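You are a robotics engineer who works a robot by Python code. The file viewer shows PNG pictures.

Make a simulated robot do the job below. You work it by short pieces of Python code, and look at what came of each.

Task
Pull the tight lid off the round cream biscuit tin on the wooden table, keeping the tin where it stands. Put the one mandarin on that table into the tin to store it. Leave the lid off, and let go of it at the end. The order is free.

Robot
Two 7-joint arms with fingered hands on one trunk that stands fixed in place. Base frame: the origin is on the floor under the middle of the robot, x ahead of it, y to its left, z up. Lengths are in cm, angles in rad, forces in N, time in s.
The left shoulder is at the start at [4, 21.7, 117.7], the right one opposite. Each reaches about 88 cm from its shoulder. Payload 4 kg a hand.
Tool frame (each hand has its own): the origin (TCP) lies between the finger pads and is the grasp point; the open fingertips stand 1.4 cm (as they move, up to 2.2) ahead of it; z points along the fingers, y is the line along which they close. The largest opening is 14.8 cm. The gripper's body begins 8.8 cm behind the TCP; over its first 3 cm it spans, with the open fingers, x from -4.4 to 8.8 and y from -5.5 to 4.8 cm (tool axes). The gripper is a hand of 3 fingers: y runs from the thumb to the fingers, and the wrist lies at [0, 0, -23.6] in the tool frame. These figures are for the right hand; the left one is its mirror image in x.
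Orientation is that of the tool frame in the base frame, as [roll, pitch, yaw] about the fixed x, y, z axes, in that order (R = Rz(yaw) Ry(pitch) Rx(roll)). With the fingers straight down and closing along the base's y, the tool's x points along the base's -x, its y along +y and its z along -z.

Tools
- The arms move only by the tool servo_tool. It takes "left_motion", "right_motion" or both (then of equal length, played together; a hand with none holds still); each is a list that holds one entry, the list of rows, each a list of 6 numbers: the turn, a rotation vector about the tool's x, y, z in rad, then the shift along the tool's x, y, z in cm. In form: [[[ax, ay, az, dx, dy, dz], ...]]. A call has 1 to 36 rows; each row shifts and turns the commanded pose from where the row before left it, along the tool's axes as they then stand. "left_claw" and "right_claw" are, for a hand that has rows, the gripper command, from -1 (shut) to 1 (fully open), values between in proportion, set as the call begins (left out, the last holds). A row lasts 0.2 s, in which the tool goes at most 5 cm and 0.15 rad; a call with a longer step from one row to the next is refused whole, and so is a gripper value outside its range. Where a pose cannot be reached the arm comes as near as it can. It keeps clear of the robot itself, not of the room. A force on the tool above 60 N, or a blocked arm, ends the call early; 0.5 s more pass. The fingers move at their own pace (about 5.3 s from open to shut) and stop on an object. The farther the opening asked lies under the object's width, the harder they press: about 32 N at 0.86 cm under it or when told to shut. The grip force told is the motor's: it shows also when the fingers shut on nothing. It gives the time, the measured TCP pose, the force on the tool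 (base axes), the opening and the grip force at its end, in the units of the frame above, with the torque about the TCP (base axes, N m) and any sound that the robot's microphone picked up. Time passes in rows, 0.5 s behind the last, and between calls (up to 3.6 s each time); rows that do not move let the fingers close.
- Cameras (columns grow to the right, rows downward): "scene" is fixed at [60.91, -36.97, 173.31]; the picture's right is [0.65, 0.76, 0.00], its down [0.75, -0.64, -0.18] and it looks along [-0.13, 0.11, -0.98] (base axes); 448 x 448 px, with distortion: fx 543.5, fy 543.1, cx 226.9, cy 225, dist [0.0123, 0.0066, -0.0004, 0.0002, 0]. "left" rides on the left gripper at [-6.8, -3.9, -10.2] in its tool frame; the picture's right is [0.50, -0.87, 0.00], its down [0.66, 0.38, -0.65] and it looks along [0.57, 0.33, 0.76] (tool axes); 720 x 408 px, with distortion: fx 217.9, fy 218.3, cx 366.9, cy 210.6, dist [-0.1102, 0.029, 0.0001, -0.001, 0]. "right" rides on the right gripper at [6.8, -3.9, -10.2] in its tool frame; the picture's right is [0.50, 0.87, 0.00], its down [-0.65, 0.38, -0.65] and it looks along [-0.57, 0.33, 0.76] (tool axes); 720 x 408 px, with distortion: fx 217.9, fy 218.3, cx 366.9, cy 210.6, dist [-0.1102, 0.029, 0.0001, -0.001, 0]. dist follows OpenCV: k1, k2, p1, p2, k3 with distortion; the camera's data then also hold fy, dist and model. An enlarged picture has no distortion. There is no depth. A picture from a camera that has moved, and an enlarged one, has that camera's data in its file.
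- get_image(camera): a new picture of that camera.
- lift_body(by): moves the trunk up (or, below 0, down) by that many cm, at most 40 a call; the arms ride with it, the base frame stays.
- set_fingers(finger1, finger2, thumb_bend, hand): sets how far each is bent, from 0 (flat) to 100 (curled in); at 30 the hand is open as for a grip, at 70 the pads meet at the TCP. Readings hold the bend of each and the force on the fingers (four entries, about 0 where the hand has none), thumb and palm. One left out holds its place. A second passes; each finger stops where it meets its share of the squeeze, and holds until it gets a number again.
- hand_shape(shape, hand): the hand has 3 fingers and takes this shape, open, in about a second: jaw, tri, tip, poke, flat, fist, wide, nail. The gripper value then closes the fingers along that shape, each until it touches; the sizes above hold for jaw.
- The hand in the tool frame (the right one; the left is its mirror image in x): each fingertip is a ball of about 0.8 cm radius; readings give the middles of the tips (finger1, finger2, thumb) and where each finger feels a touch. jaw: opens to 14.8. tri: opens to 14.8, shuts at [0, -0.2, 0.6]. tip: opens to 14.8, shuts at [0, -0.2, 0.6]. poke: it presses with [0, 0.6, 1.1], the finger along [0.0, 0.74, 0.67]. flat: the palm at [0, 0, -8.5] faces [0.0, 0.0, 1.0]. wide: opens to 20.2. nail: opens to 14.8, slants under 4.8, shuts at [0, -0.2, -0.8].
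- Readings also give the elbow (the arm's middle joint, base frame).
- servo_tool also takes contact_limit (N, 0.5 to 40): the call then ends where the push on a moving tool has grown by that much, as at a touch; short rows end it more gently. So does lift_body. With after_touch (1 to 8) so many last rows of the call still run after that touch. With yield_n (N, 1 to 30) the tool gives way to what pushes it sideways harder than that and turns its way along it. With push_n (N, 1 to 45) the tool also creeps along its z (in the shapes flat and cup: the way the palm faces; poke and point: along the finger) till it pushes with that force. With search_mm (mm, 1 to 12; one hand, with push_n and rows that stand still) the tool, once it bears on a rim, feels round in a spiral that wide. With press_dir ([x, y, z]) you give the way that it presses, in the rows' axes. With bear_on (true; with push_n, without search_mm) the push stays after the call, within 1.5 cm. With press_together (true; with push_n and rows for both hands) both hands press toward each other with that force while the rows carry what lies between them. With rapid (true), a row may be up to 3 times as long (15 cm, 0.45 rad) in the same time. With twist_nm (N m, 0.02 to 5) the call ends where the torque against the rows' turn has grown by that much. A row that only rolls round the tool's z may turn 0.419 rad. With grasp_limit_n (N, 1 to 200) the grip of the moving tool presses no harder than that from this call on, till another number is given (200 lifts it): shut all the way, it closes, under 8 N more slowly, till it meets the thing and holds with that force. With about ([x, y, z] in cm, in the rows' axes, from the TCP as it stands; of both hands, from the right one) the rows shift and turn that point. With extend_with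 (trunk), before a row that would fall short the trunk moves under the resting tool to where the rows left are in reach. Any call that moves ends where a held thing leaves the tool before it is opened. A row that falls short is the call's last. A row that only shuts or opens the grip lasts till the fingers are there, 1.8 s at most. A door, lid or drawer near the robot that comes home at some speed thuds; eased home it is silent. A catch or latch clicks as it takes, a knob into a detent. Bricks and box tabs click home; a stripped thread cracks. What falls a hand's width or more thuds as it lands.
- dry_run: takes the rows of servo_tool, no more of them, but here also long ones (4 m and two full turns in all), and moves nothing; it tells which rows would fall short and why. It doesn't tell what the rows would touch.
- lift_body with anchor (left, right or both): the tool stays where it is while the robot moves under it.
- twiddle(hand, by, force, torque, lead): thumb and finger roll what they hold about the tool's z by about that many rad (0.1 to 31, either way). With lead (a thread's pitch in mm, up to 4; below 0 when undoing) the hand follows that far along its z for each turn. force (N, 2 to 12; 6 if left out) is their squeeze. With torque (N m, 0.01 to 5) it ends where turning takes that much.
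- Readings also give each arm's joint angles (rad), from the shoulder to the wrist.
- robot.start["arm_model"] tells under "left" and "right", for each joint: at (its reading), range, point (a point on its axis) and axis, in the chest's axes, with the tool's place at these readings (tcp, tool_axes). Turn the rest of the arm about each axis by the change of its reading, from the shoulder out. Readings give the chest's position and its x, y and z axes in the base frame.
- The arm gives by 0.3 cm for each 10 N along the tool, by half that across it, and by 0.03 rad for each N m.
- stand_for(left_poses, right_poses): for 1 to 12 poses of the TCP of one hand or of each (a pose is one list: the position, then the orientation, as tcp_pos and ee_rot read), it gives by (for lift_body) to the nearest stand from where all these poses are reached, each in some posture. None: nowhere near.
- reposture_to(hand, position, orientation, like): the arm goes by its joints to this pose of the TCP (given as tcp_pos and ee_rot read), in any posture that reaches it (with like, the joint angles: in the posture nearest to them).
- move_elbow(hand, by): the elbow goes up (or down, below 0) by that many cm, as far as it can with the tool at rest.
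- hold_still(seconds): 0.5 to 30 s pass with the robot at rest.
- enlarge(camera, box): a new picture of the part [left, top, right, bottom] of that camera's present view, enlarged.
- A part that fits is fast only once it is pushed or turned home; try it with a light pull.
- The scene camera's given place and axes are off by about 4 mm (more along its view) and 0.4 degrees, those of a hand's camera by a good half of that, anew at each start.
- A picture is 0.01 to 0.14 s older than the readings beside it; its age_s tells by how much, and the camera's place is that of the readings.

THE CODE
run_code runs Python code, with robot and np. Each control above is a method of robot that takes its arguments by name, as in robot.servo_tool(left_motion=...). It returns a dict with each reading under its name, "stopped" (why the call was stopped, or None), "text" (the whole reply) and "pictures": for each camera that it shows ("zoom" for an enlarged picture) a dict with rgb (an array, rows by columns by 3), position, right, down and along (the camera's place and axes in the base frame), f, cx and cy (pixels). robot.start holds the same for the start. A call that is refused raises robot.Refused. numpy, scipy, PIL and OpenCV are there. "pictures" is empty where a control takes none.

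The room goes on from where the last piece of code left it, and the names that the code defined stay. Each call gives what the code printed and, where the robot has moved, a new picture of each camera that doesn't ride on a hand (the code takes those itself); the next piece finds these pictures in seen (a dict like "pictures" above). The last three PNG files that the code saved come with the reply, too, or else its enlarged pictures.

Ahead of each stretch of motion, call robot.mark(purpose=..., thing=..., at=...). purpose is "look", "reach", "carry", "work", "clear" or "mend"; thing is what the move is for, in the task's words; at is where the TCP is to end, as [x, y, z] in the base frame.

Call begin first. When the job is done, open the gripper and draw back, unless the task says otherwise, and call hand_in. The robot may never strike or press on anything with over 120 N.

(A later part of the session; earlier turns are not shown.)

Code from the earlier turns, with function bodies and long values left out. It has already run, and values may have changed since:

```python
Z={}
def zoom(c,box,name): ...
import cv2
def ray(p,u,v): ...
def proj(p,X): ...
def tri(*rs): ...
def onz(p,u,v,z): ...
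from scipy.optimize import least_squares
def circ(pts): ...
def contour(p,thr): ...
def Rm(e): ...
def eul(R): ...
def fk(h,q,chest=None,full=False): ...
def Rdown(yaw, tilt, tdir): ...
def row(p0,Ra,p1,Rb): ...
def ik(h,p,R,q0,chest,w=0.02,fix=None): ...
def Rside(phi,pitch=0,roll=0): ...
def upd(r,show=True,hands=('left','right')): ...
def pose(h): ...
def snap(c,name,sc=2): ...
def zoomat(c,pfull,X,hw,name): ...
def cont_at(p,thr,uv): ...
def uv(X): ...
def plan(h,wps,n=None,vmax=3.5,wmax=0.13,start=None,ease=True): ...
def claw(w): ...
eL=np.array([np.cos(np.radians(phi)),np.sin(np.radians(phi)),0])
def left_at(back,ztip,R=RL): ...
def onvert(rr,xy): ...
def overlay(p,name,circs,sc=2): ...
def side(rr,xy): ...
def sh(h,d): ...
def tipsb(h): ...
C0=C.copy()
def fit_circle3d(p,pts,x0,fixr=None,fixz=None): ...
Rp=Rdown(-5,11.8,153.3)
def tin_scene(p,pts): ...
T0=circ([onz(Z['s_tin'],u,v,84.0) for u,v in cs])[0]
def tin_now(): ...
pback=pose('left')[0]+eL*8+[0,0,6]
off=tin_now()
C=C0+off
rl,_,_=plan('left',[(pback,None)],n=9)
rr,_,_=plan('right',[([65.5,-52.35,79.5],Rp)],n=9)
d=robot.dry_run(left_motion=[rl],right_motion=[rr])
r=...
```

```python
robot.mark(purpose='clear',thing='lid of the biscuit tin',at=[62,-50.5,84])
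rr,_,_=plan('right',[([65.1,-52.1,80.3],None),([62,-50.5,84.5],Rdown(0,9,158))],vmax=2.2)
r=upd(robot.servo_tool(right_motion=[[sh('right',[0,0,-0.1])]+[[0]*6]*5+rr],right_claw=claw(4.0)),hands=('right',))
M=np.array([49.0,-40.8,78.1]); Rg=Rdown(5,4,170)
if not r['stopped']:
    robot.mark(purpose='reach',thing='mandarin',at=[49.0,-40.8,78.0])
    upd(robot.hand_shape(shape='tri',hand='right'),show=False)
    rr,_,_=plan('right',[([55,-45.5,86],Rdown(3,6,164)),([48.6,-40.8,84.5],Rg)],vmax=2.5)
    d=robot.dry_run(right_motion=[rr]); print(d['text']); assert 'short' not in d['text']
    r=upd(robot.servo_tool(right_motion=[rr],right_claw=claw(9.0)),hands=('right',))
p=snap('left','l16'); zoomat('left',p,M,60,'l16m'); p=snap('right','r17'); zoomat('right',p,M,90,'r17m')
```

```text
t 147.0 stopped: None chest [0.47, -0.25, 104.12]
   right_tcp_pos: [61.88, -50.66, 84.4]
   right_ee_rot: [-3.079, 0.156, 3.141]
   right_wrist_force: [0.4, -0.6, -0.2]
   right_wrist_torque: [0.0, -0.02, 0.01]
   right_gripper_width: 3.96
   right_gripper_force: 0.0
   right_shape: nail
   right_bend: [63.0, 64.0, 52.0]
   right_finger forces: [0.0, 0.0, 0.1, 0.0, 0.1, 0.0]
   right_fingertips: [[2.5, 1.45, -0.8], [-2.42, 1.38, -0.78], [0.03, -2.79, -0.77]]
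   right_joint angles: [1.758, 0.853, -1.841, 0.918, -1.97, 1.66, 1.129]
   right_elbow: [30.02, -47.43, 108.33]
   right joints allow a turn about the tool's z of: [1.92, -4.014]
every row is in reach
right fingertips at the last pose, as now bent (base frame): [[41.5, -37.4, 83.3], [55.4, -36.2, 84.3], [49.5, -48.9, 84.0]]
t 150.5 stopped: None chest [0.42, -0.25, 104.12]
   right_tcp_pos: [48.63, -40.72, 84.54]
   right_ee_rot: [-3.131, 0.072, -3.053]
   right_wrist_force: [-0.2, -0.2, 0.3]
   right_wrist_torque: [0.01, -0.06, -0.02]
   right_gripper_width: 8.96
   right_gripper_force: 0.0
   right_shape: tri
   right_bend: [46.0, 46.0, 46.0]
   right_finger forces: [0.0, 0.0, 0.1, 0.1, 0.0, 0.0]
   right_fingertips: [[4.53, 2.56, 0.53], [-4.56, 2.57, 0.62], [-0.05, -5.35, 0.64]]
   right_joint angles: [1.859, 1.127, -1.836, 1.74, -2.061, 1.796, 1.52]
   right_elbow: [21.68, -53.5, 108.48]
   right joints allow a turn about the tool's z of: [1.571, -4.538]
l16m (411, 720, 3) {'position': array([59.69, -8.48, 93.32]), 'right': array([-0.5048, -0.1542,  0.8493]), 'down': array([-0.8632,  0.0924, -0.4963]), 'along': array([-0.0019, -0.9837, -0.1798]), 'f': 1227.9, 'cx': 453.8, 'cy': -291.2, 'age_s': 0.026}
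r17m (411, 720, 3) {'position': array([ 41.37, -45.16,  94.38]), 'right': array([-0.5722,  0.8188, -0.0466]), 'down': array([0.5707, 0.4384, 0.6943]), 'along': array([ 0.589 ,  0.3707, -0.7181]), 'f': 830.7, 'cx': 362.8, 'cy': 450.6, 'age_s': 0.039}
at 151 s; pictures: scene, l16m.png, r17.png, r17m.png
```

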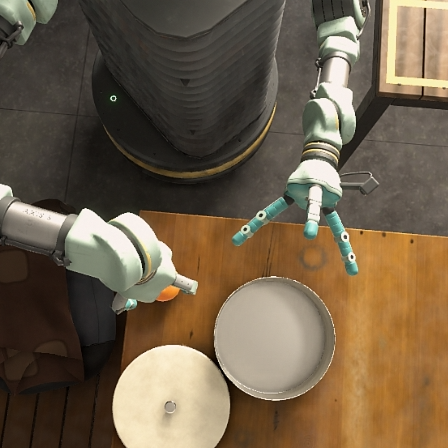

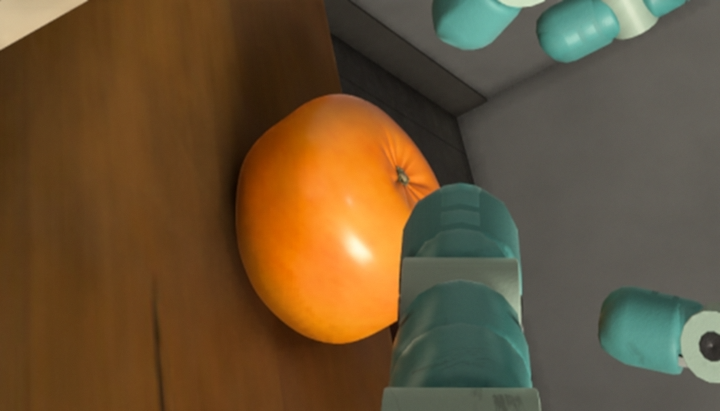

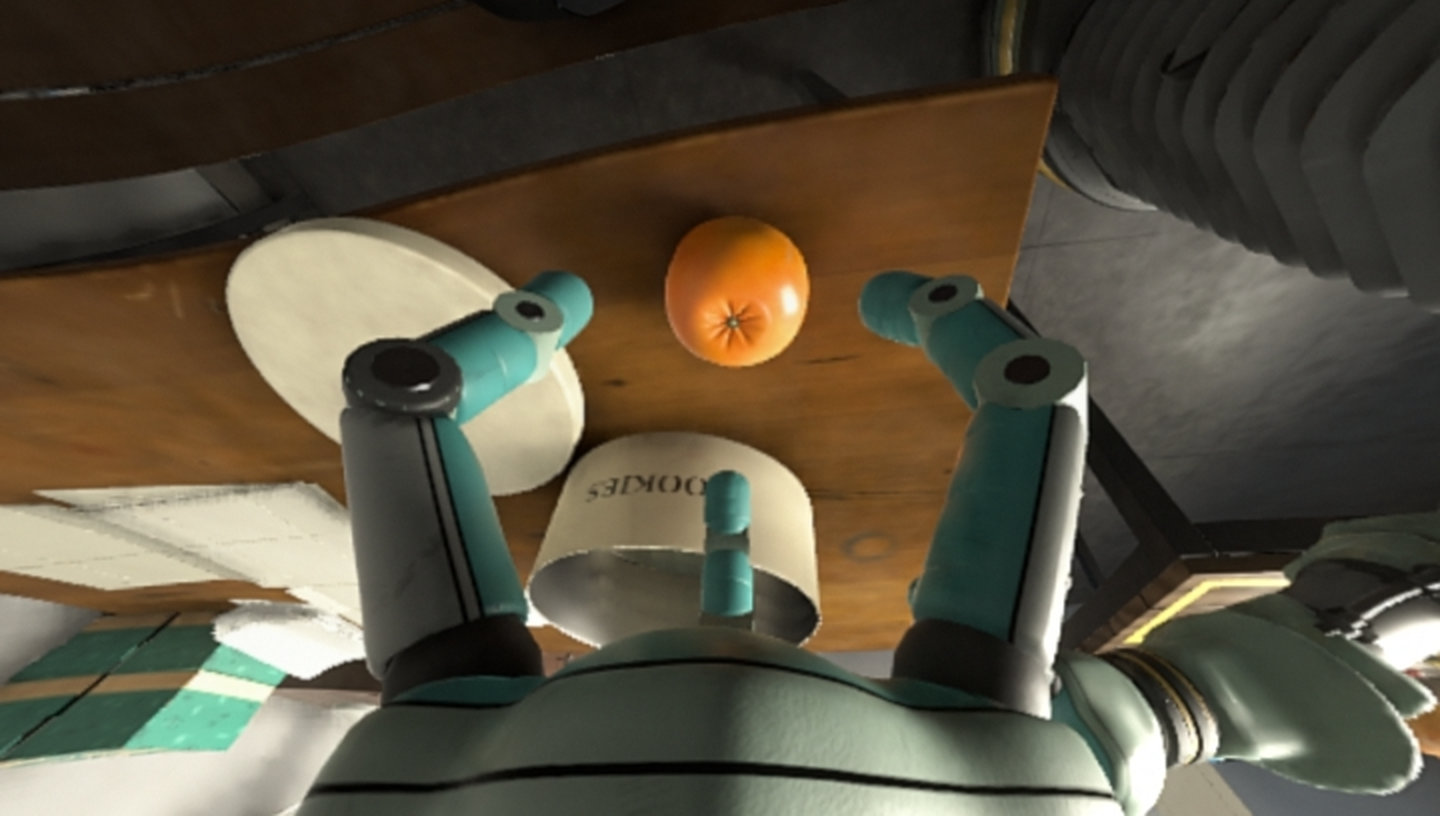

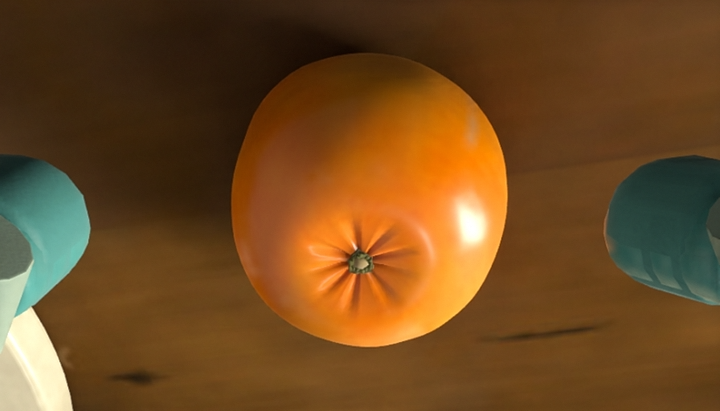

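```python
def corr(p):
    q=dict(p); q['position']=np.array(p['position'])+0.33*np.array(p['right']); return q
st=tri(ray(corr(Z['r17m']),360,262),ray(Z['l16m'],402,176)); print('stem',st)
mc=tri(ray(corr(Z['r17m']),370,206),ray(Z['l16m'],342,217)); print('centre',mc)
Mc=mc[0]; assert np.linalg.norm(Mc-M)<1.2
pg=np.r_[Mc[:2],77.3]-Rg[:,2]*0.6
robot.mark(purpose='reach',thing='mandarin',at=pg.round(1).tolist())
rr,_,_=plan('right',[(pg,Rg)],n=8)
r=upd(robot.servo_tool(right_motion=[rr],contact_limit=6,right_claw=claw(8.4)),show=False); print(r['stopped'],r['right_tcp_pos'])
if not r['stopped']:
    r=upd(robot.servo_tool(right_motion=[[[0]*6]],right_claw=claw(4.0),grasp_limit_n=8),hands=('right',))
print(tipsb('right'))
p=snap('right','r18'); zoomat('left',Z['l16'],M,80,'l17m')
```

```text
stem (array([ 49.1 , -40.39,  79.56]), [0.12, 0.12])
centre (array([ 48.89, -40.36,  77.45]), [0.08, 0.08])
None [48.85, -40.24, 77.73]
t 154.9 stopped: None chest [0.44, -0.26, 104.12]
   right_tcp_pos: [48.84, -40.26, 77.68]
   right_ee_rot: [-3.126, 0.063, -3.054]
   right_wrist_force: [-0.3, -0.4, -0.3]
   right_mean force: [-0.06, -0.17, 0.06]
   right_wrist_torque: [0.02, 0.01, 0.03]
   right_gripper_width: 5.74
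   right_gripper_force: 8.0
   right_shape: tri
   right_bend: [55.0, 55.0, 55.0]
   right_finger forces: [5.5, 5.9, 0.0, 0.0, 6.0, 0.0]
   right_fingertips: [[3.14, 1.8, 0.52], [-3.19, 1.77, 0.6], [0.04, -3.51, 0.57]]
   right_touch: [[2.74, 1.51, 0.45], [-2.61, 1.55, 0.48], [-0.15, -2.95, 0.57]]
   right_joint angles: [1.695, 1.115, -1.827, 1.735, -2.084, 1.639, 1.613]
   right_elbow: [22.69, -53.34, 105.81]
   right joints allow a turn about the tool's z of: [1.396, -4.712]
[[ 45.6  -38.75  76.94]
 [ 51.9  -38.22  77.25]
 [ 49.14 -43.77  77.16]]
l17m (411, 720, 3) {'position': array([59.69, -8.48, 93.32]), 'right': array([-0.5048, -0.1542,  0.8493]), 'down': array([-0.8632,  0.0924, -0.4963]), 'along': array([-0.002 , -0.9837, -0.1798]), 'f': 911.5, 'cx': 431.1, 'cy': -165.5, 'age_s': 0.048}
at 155 s; pictures: scene, r18.png, l17m.png
```

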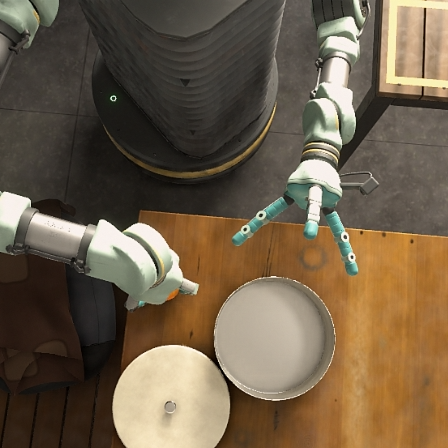

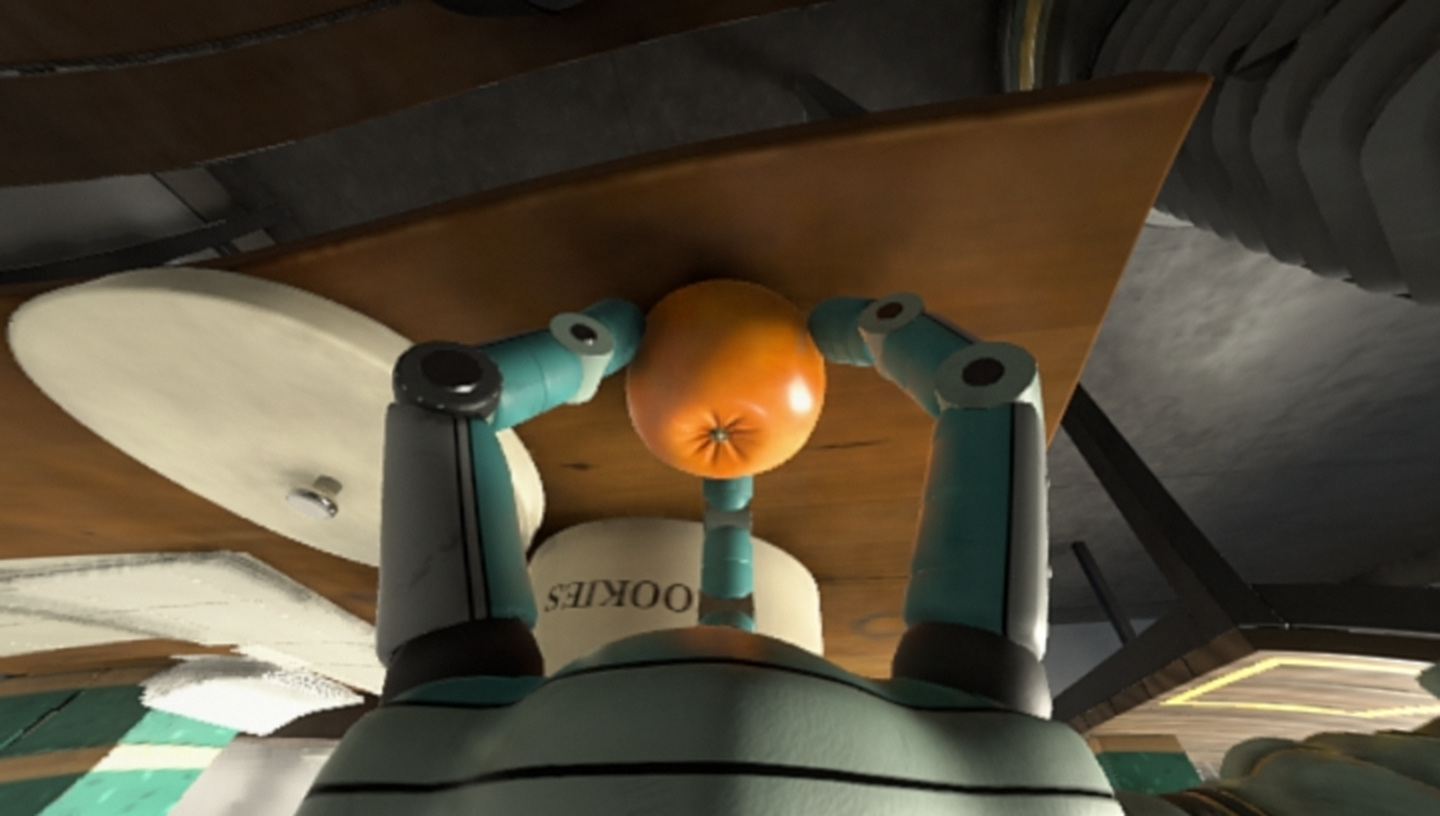

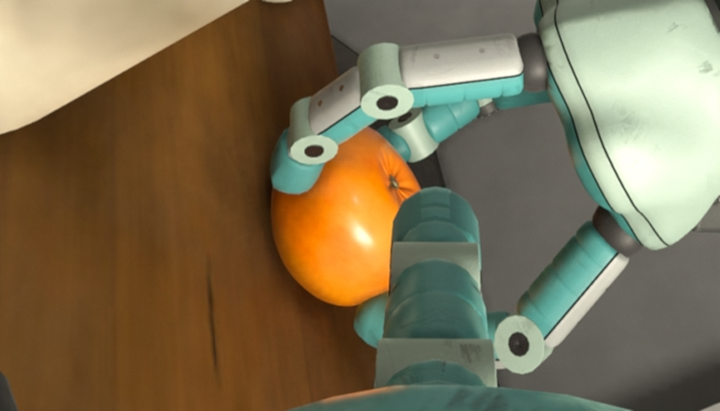

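```python
pin=np.array([C[0]-0.7,C[1]+0.05,79.0])
rr,PP,_=plan('right',[([49.2,-40.1,84],Rg),([54,-38,88.8],Rg),([62.5,-34,89.3],Rg),([pin[0]-0.1,pin[1]-0.05,86],Rg),(pin,Rg)],vmax=2.4)
print(PP.round(1))
d=robot.dry_run(right_motion=[rr]); print(d['text']); assert 'short' not in d['text']
robot.mark(purpose='carry',thing='mandarin',at=[round(pin[0],1),round(pin[1],1),77.9])
r=upd(robot.servo_tool(right_motion=[rr]),hands=('right',))
if not r['stopped']:
    r=upd(robot.servo_tool(right_motion=[[sh('right',[0,0,-0.16])]*9],contact_limit=2.5),hands=('right',))
p=snap('right','r19'); p=snap('left','l18')
```

```text
[[ 48.8 -40.3  77.7]
 [ 48.8 -40.3  78.6]
 [ 48.9 -40.2  80.4]
 [ 49.1 -40.2  82.8]
 [ 49.4 -40.   84.8]
 [ 50.8 -39.4  86.8]
 [ 52.8 -38.5  88.4]
 [ 54.8 -37.6  88.9]
 [ 56.9 -36.6  89.1]
 [ 59.2 -35.6  89.2]
 [ 61.4 -34.5  89.3]
 [ 63.5 -33.5  89.1]
 [ 65.8 -32.4  87.9]
 [ 67.2 -31.8  86.2]
 [ 67.2 -31.8  84.3]
 [ 67.3 -31.8  81.9]
 [ 67.3 -31.8  80. ]
 [ 67.3 -31.8  79. ]]
every row is in reach
right fingertips at the last pose, as now bent (base frame): [[64.2, -30.4, 78.4], [70.3, -29.9, 78.7], [67.7, -35.4, 78.7]]
t 158.8 stopped: None chest [0.52, -0.11, 104.11]
   right_tcp_pos: [67.36, -31.85, 79.04]
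   right_ee_rot: [-3.119, 0.072, -3.055]
   right_wrist_force: [0.2, 0.3, -0.1]
   right_wrist_torque: [-0.01, -0.01, -0.01]
   right_gripper_width: 5.75
   right_gripper_force: 8.1
   right_shape: tri
   right_bend: [55.0, 55.0, 55.0]
   right_finger forces: [5.4, 6.3, 0.1, 0.1, 6.4, 0.0]
   right_fingertips: [[3.14, 1.8, 0.52], [-3.08, 1.72, 0.54], [0.04, -3.51, 0.57]]
   right_touch: [[2.55, 1.45, 0.47], [-2.68, 1.4, 0.53], [-0.1, -3.07, 0.54]]
   right_joint angles: [1.623, 0.485, -1.784, 0.778, -1.951, 1.681, 1.26]
   right_elbow: [37.84, -36.14, 105.45]
   right joints allow a turn about the tool's z of: [1.745, -4.189]
t 161.1 stopped: stopped in row 9 (right hand): the force on the tool changed by as much as was asked; the commanded pose now lies on the row's line, as far along as the tool got chest [0.51, -0.1, 104.11]
   right_tcp_pos: [67.41, -31.96, 78.17]
   right_ee_rot: [-3.119, 0.07, -3.055]
   right_wrist_force: [0.2, 0.3, -0.1]
   right_wrist_torque: [-0.05, 0.01, 0.04]
   right_gripper_width: 5.78
   right_gripper_force: 7.6
   right_shape: tri
   right_bend: [55.0, 55.0, 54.0]
   right_finger forces: [5.6, 6.4, 0.0, 0.2, 6.4, 0.0]
   right_fingertips: [[3.14, 1.8, 0.52], [-3.08, 1.72, 0.54], [-0.02, -3.57, 0.48]]
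   right_touch: [[2.6, 1.37, 0.39], [-2.73, 1.42, 0.4], [-0.12, -3.02, 0.51]]
   right_joint angles: [1.602, 0.478, -1.78, 0.757, -1.95, 1.662, 1.257]
   right_elbow: [37.83, -35.68, 104.32]
   right joints allow a turn about the tool's z of: [1.745, -4.189]
   stopped in row 9 (right hand): the force on the tool changed by as much as was asked; the commanded pose now lies on the row's line, as far along as the tool got
at 161 s; pictures: scene, r19.png, l18.png
```

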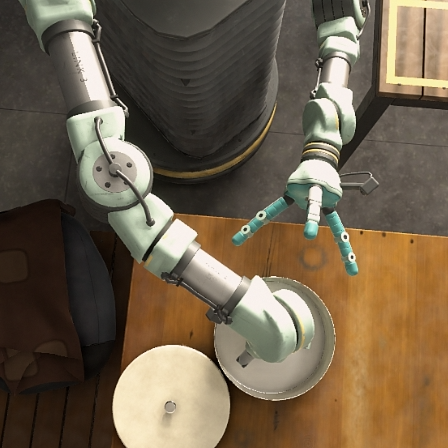

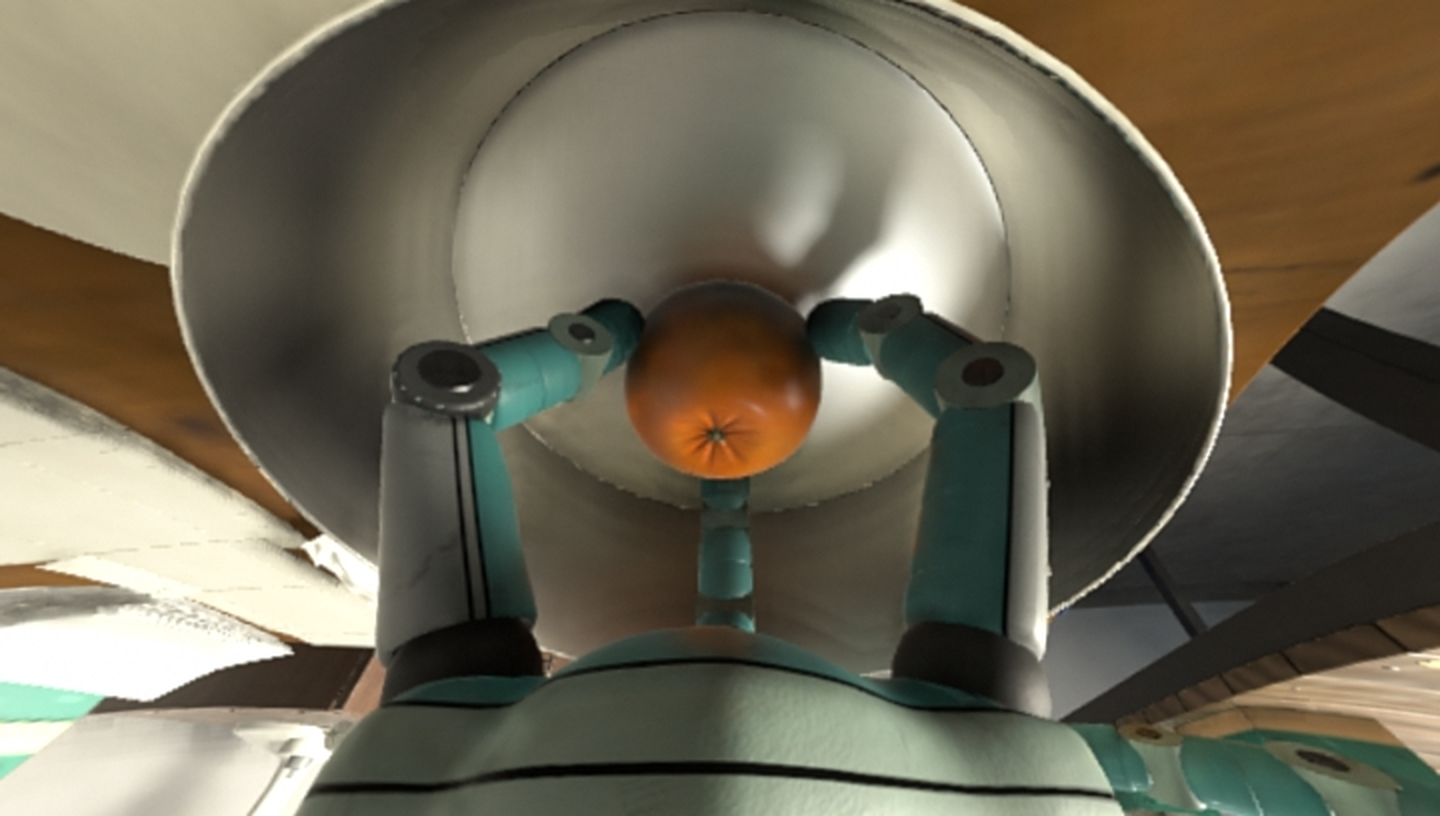

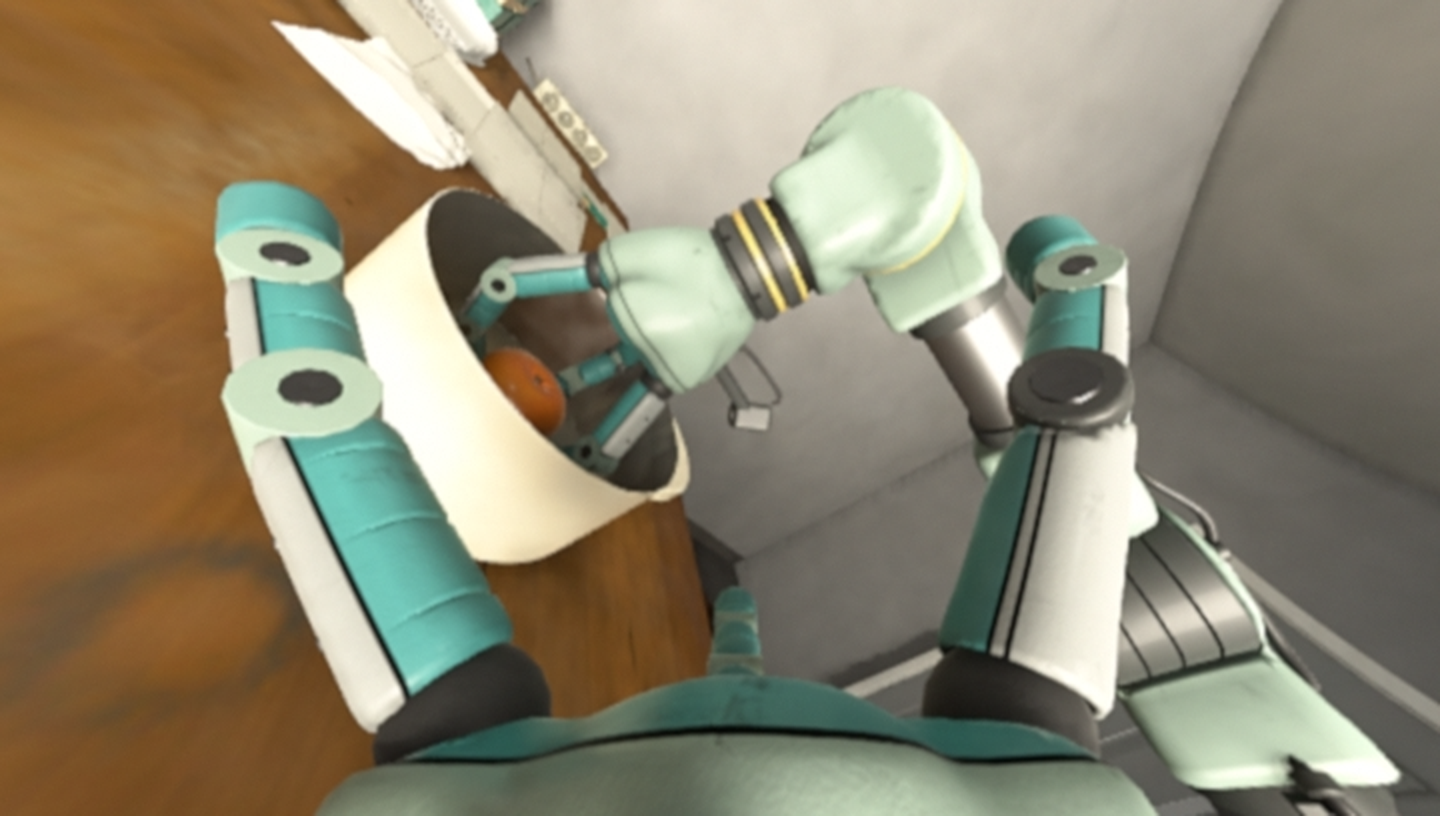

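```python
pend=[52,-43,98]
rr,PP,_=plan('right',[([67.3,-31.9,85],Rg),([65,-33.5,92],Rg),(pend,Rg)],vmax=3.0)
d=robot.dry_run(right_motion=[rr]); print(d['text']); assert 'short' not in d['text']
robot.mark(purpose='clear',thing='mandarin',at=pend)
r=upd(robot.servo_tool(right_motion=[[[0]*6]*5+rr],right_claw=claw(9.5)))
zoom('scene',[100,230,360,448],'final'); p=snap('right','r20'); off=tin_now()
```

```text
every row is in reach
right fingertips at the last pose, as now bent (base frame): [[48.8, -41.5, 97.2], [54.9, -41.0, 97.7], [52.3, -46.6, 97.6]]
t 166.2 stopped: None chest [0.49, -0.21, 104.25]
   left_tcp_pos: [60.28, -21.0, 91.31]
   left_ee_rot: [-1.383, 0.001, -2.531]
   left_wrist_force: [-0.1, 0.5, 0.5]
   left_wrist_torque: [-0.05, 0.02, 0.0]
   left_gripper_width: 15.67
   left_gripper_force: 0.0
   left_shape: fingers
   left_bend: [5.0, 5.0, 9.0]
   left_finger forces: [0.0, 0.0, 0.1, 0.0, 0.1, 0.0]
   left_fingertips: [[-9.5, 5.54, -1.04], [9.55, 5.45, -1.1], [0.0, -8.77, 0.28]]
   left_joint angles: [0.719, -0.031, -0.82, 1.491, -2.522, 0.262, -0.211]
   left_elbow: [29.71, 18.57, 78.12]
   right_tcp_pos: [51.96, -42.94, 98.11]
   right_ee_rot: [-3.127, 0.066, -3.053]
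   right_wrist_force: [0.2, 0.4, 0.9]
   right_wrist_torque: [-0.01, 0.0, -0.01]
   right_gripper_width: 9.31
   right_gripper_force: 0.0
   right_shape: tri
   right_bend: [45.0, 44.0, 45.0]
   right_finger forces: [0.0, 0.0, 0.0, 0.1, 0.1, 0.1]
   right_fingertips: [[4.66, 2.72, 0.6], [-4.84, 2.81, 0.59], [0.0, -5.47, 0.53]]
   right_joint angles: [2.157, 0.97, -1.934, 1.4, -2.025, 2.087, 1.166]
   right_elbow: [23.73, -50.09, 116.04]
   right joints allow a turn about the tool's z of: [2.269, -4.189]
final (448, 448, 3) {'position': array([ 60.91, -36.97, 173.31]), 'right': array([0.6461, 0.7633, 0.    ]), 'down': array([ 0.7513, -0.636 , -0.176 ]), 'along': array([-0.1343,  0.1137, -0.9844]), 'f': 937.4, 'cx': 218.6, 'cy': 57.1, 'age_s': 0.057}
s5 (448, 448, 3) {'position': array([ 60.91, -36.97, 173.31]), 'right': array([0.6461, 0.7633, 0.    ]), 'down': array([ 0.7513, -0.636 , -0.176 ]), 'along': array([-0.1343,  0.1137, -0.9844]), 'f': 1433.5, 'cx': 84.0, 'cy': -79.3, 'age_s': 0.057}
tin [ 67.63 -32.68   9.75] 87 off [ 0.43 -0.45]
at 166 s; pictures: scene, final.png, r20.png, s5.png
```

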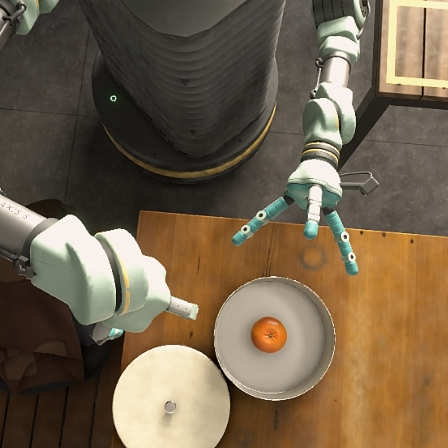

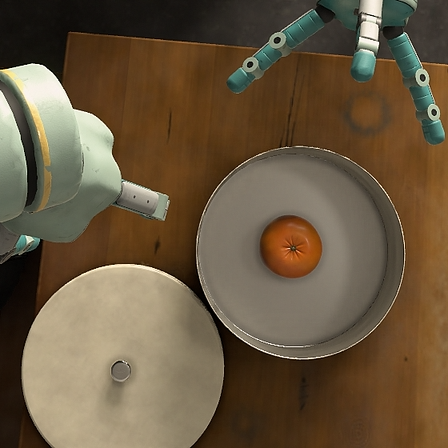

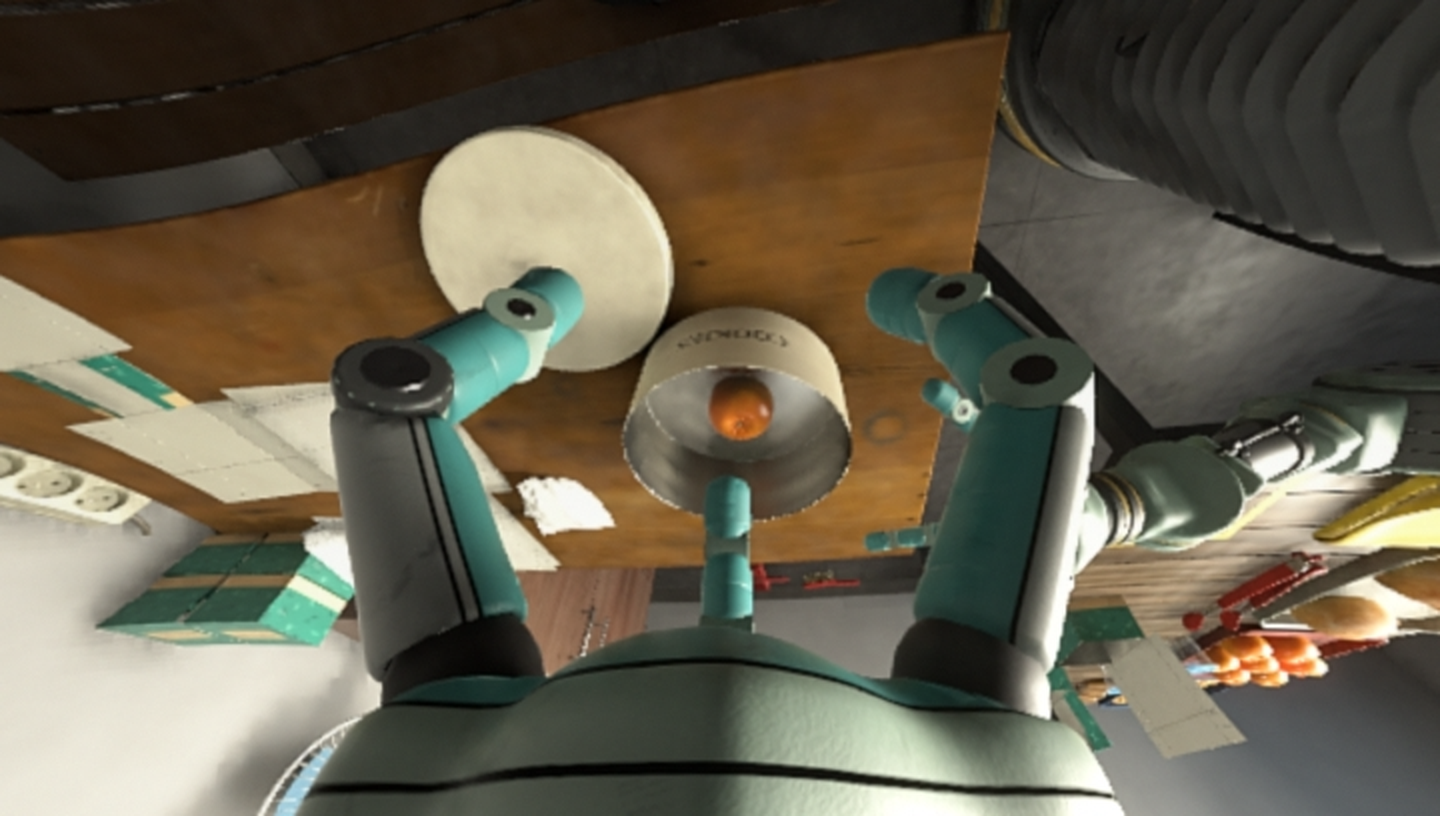

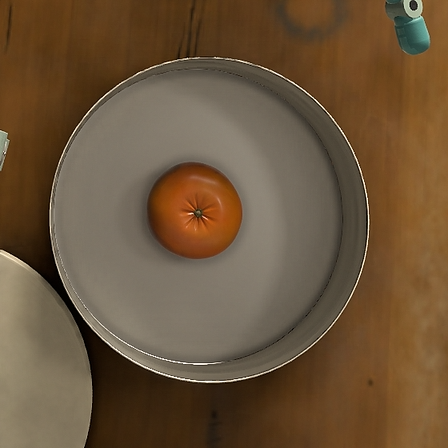

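Request:
hand_in()

```text
Handed in.
```

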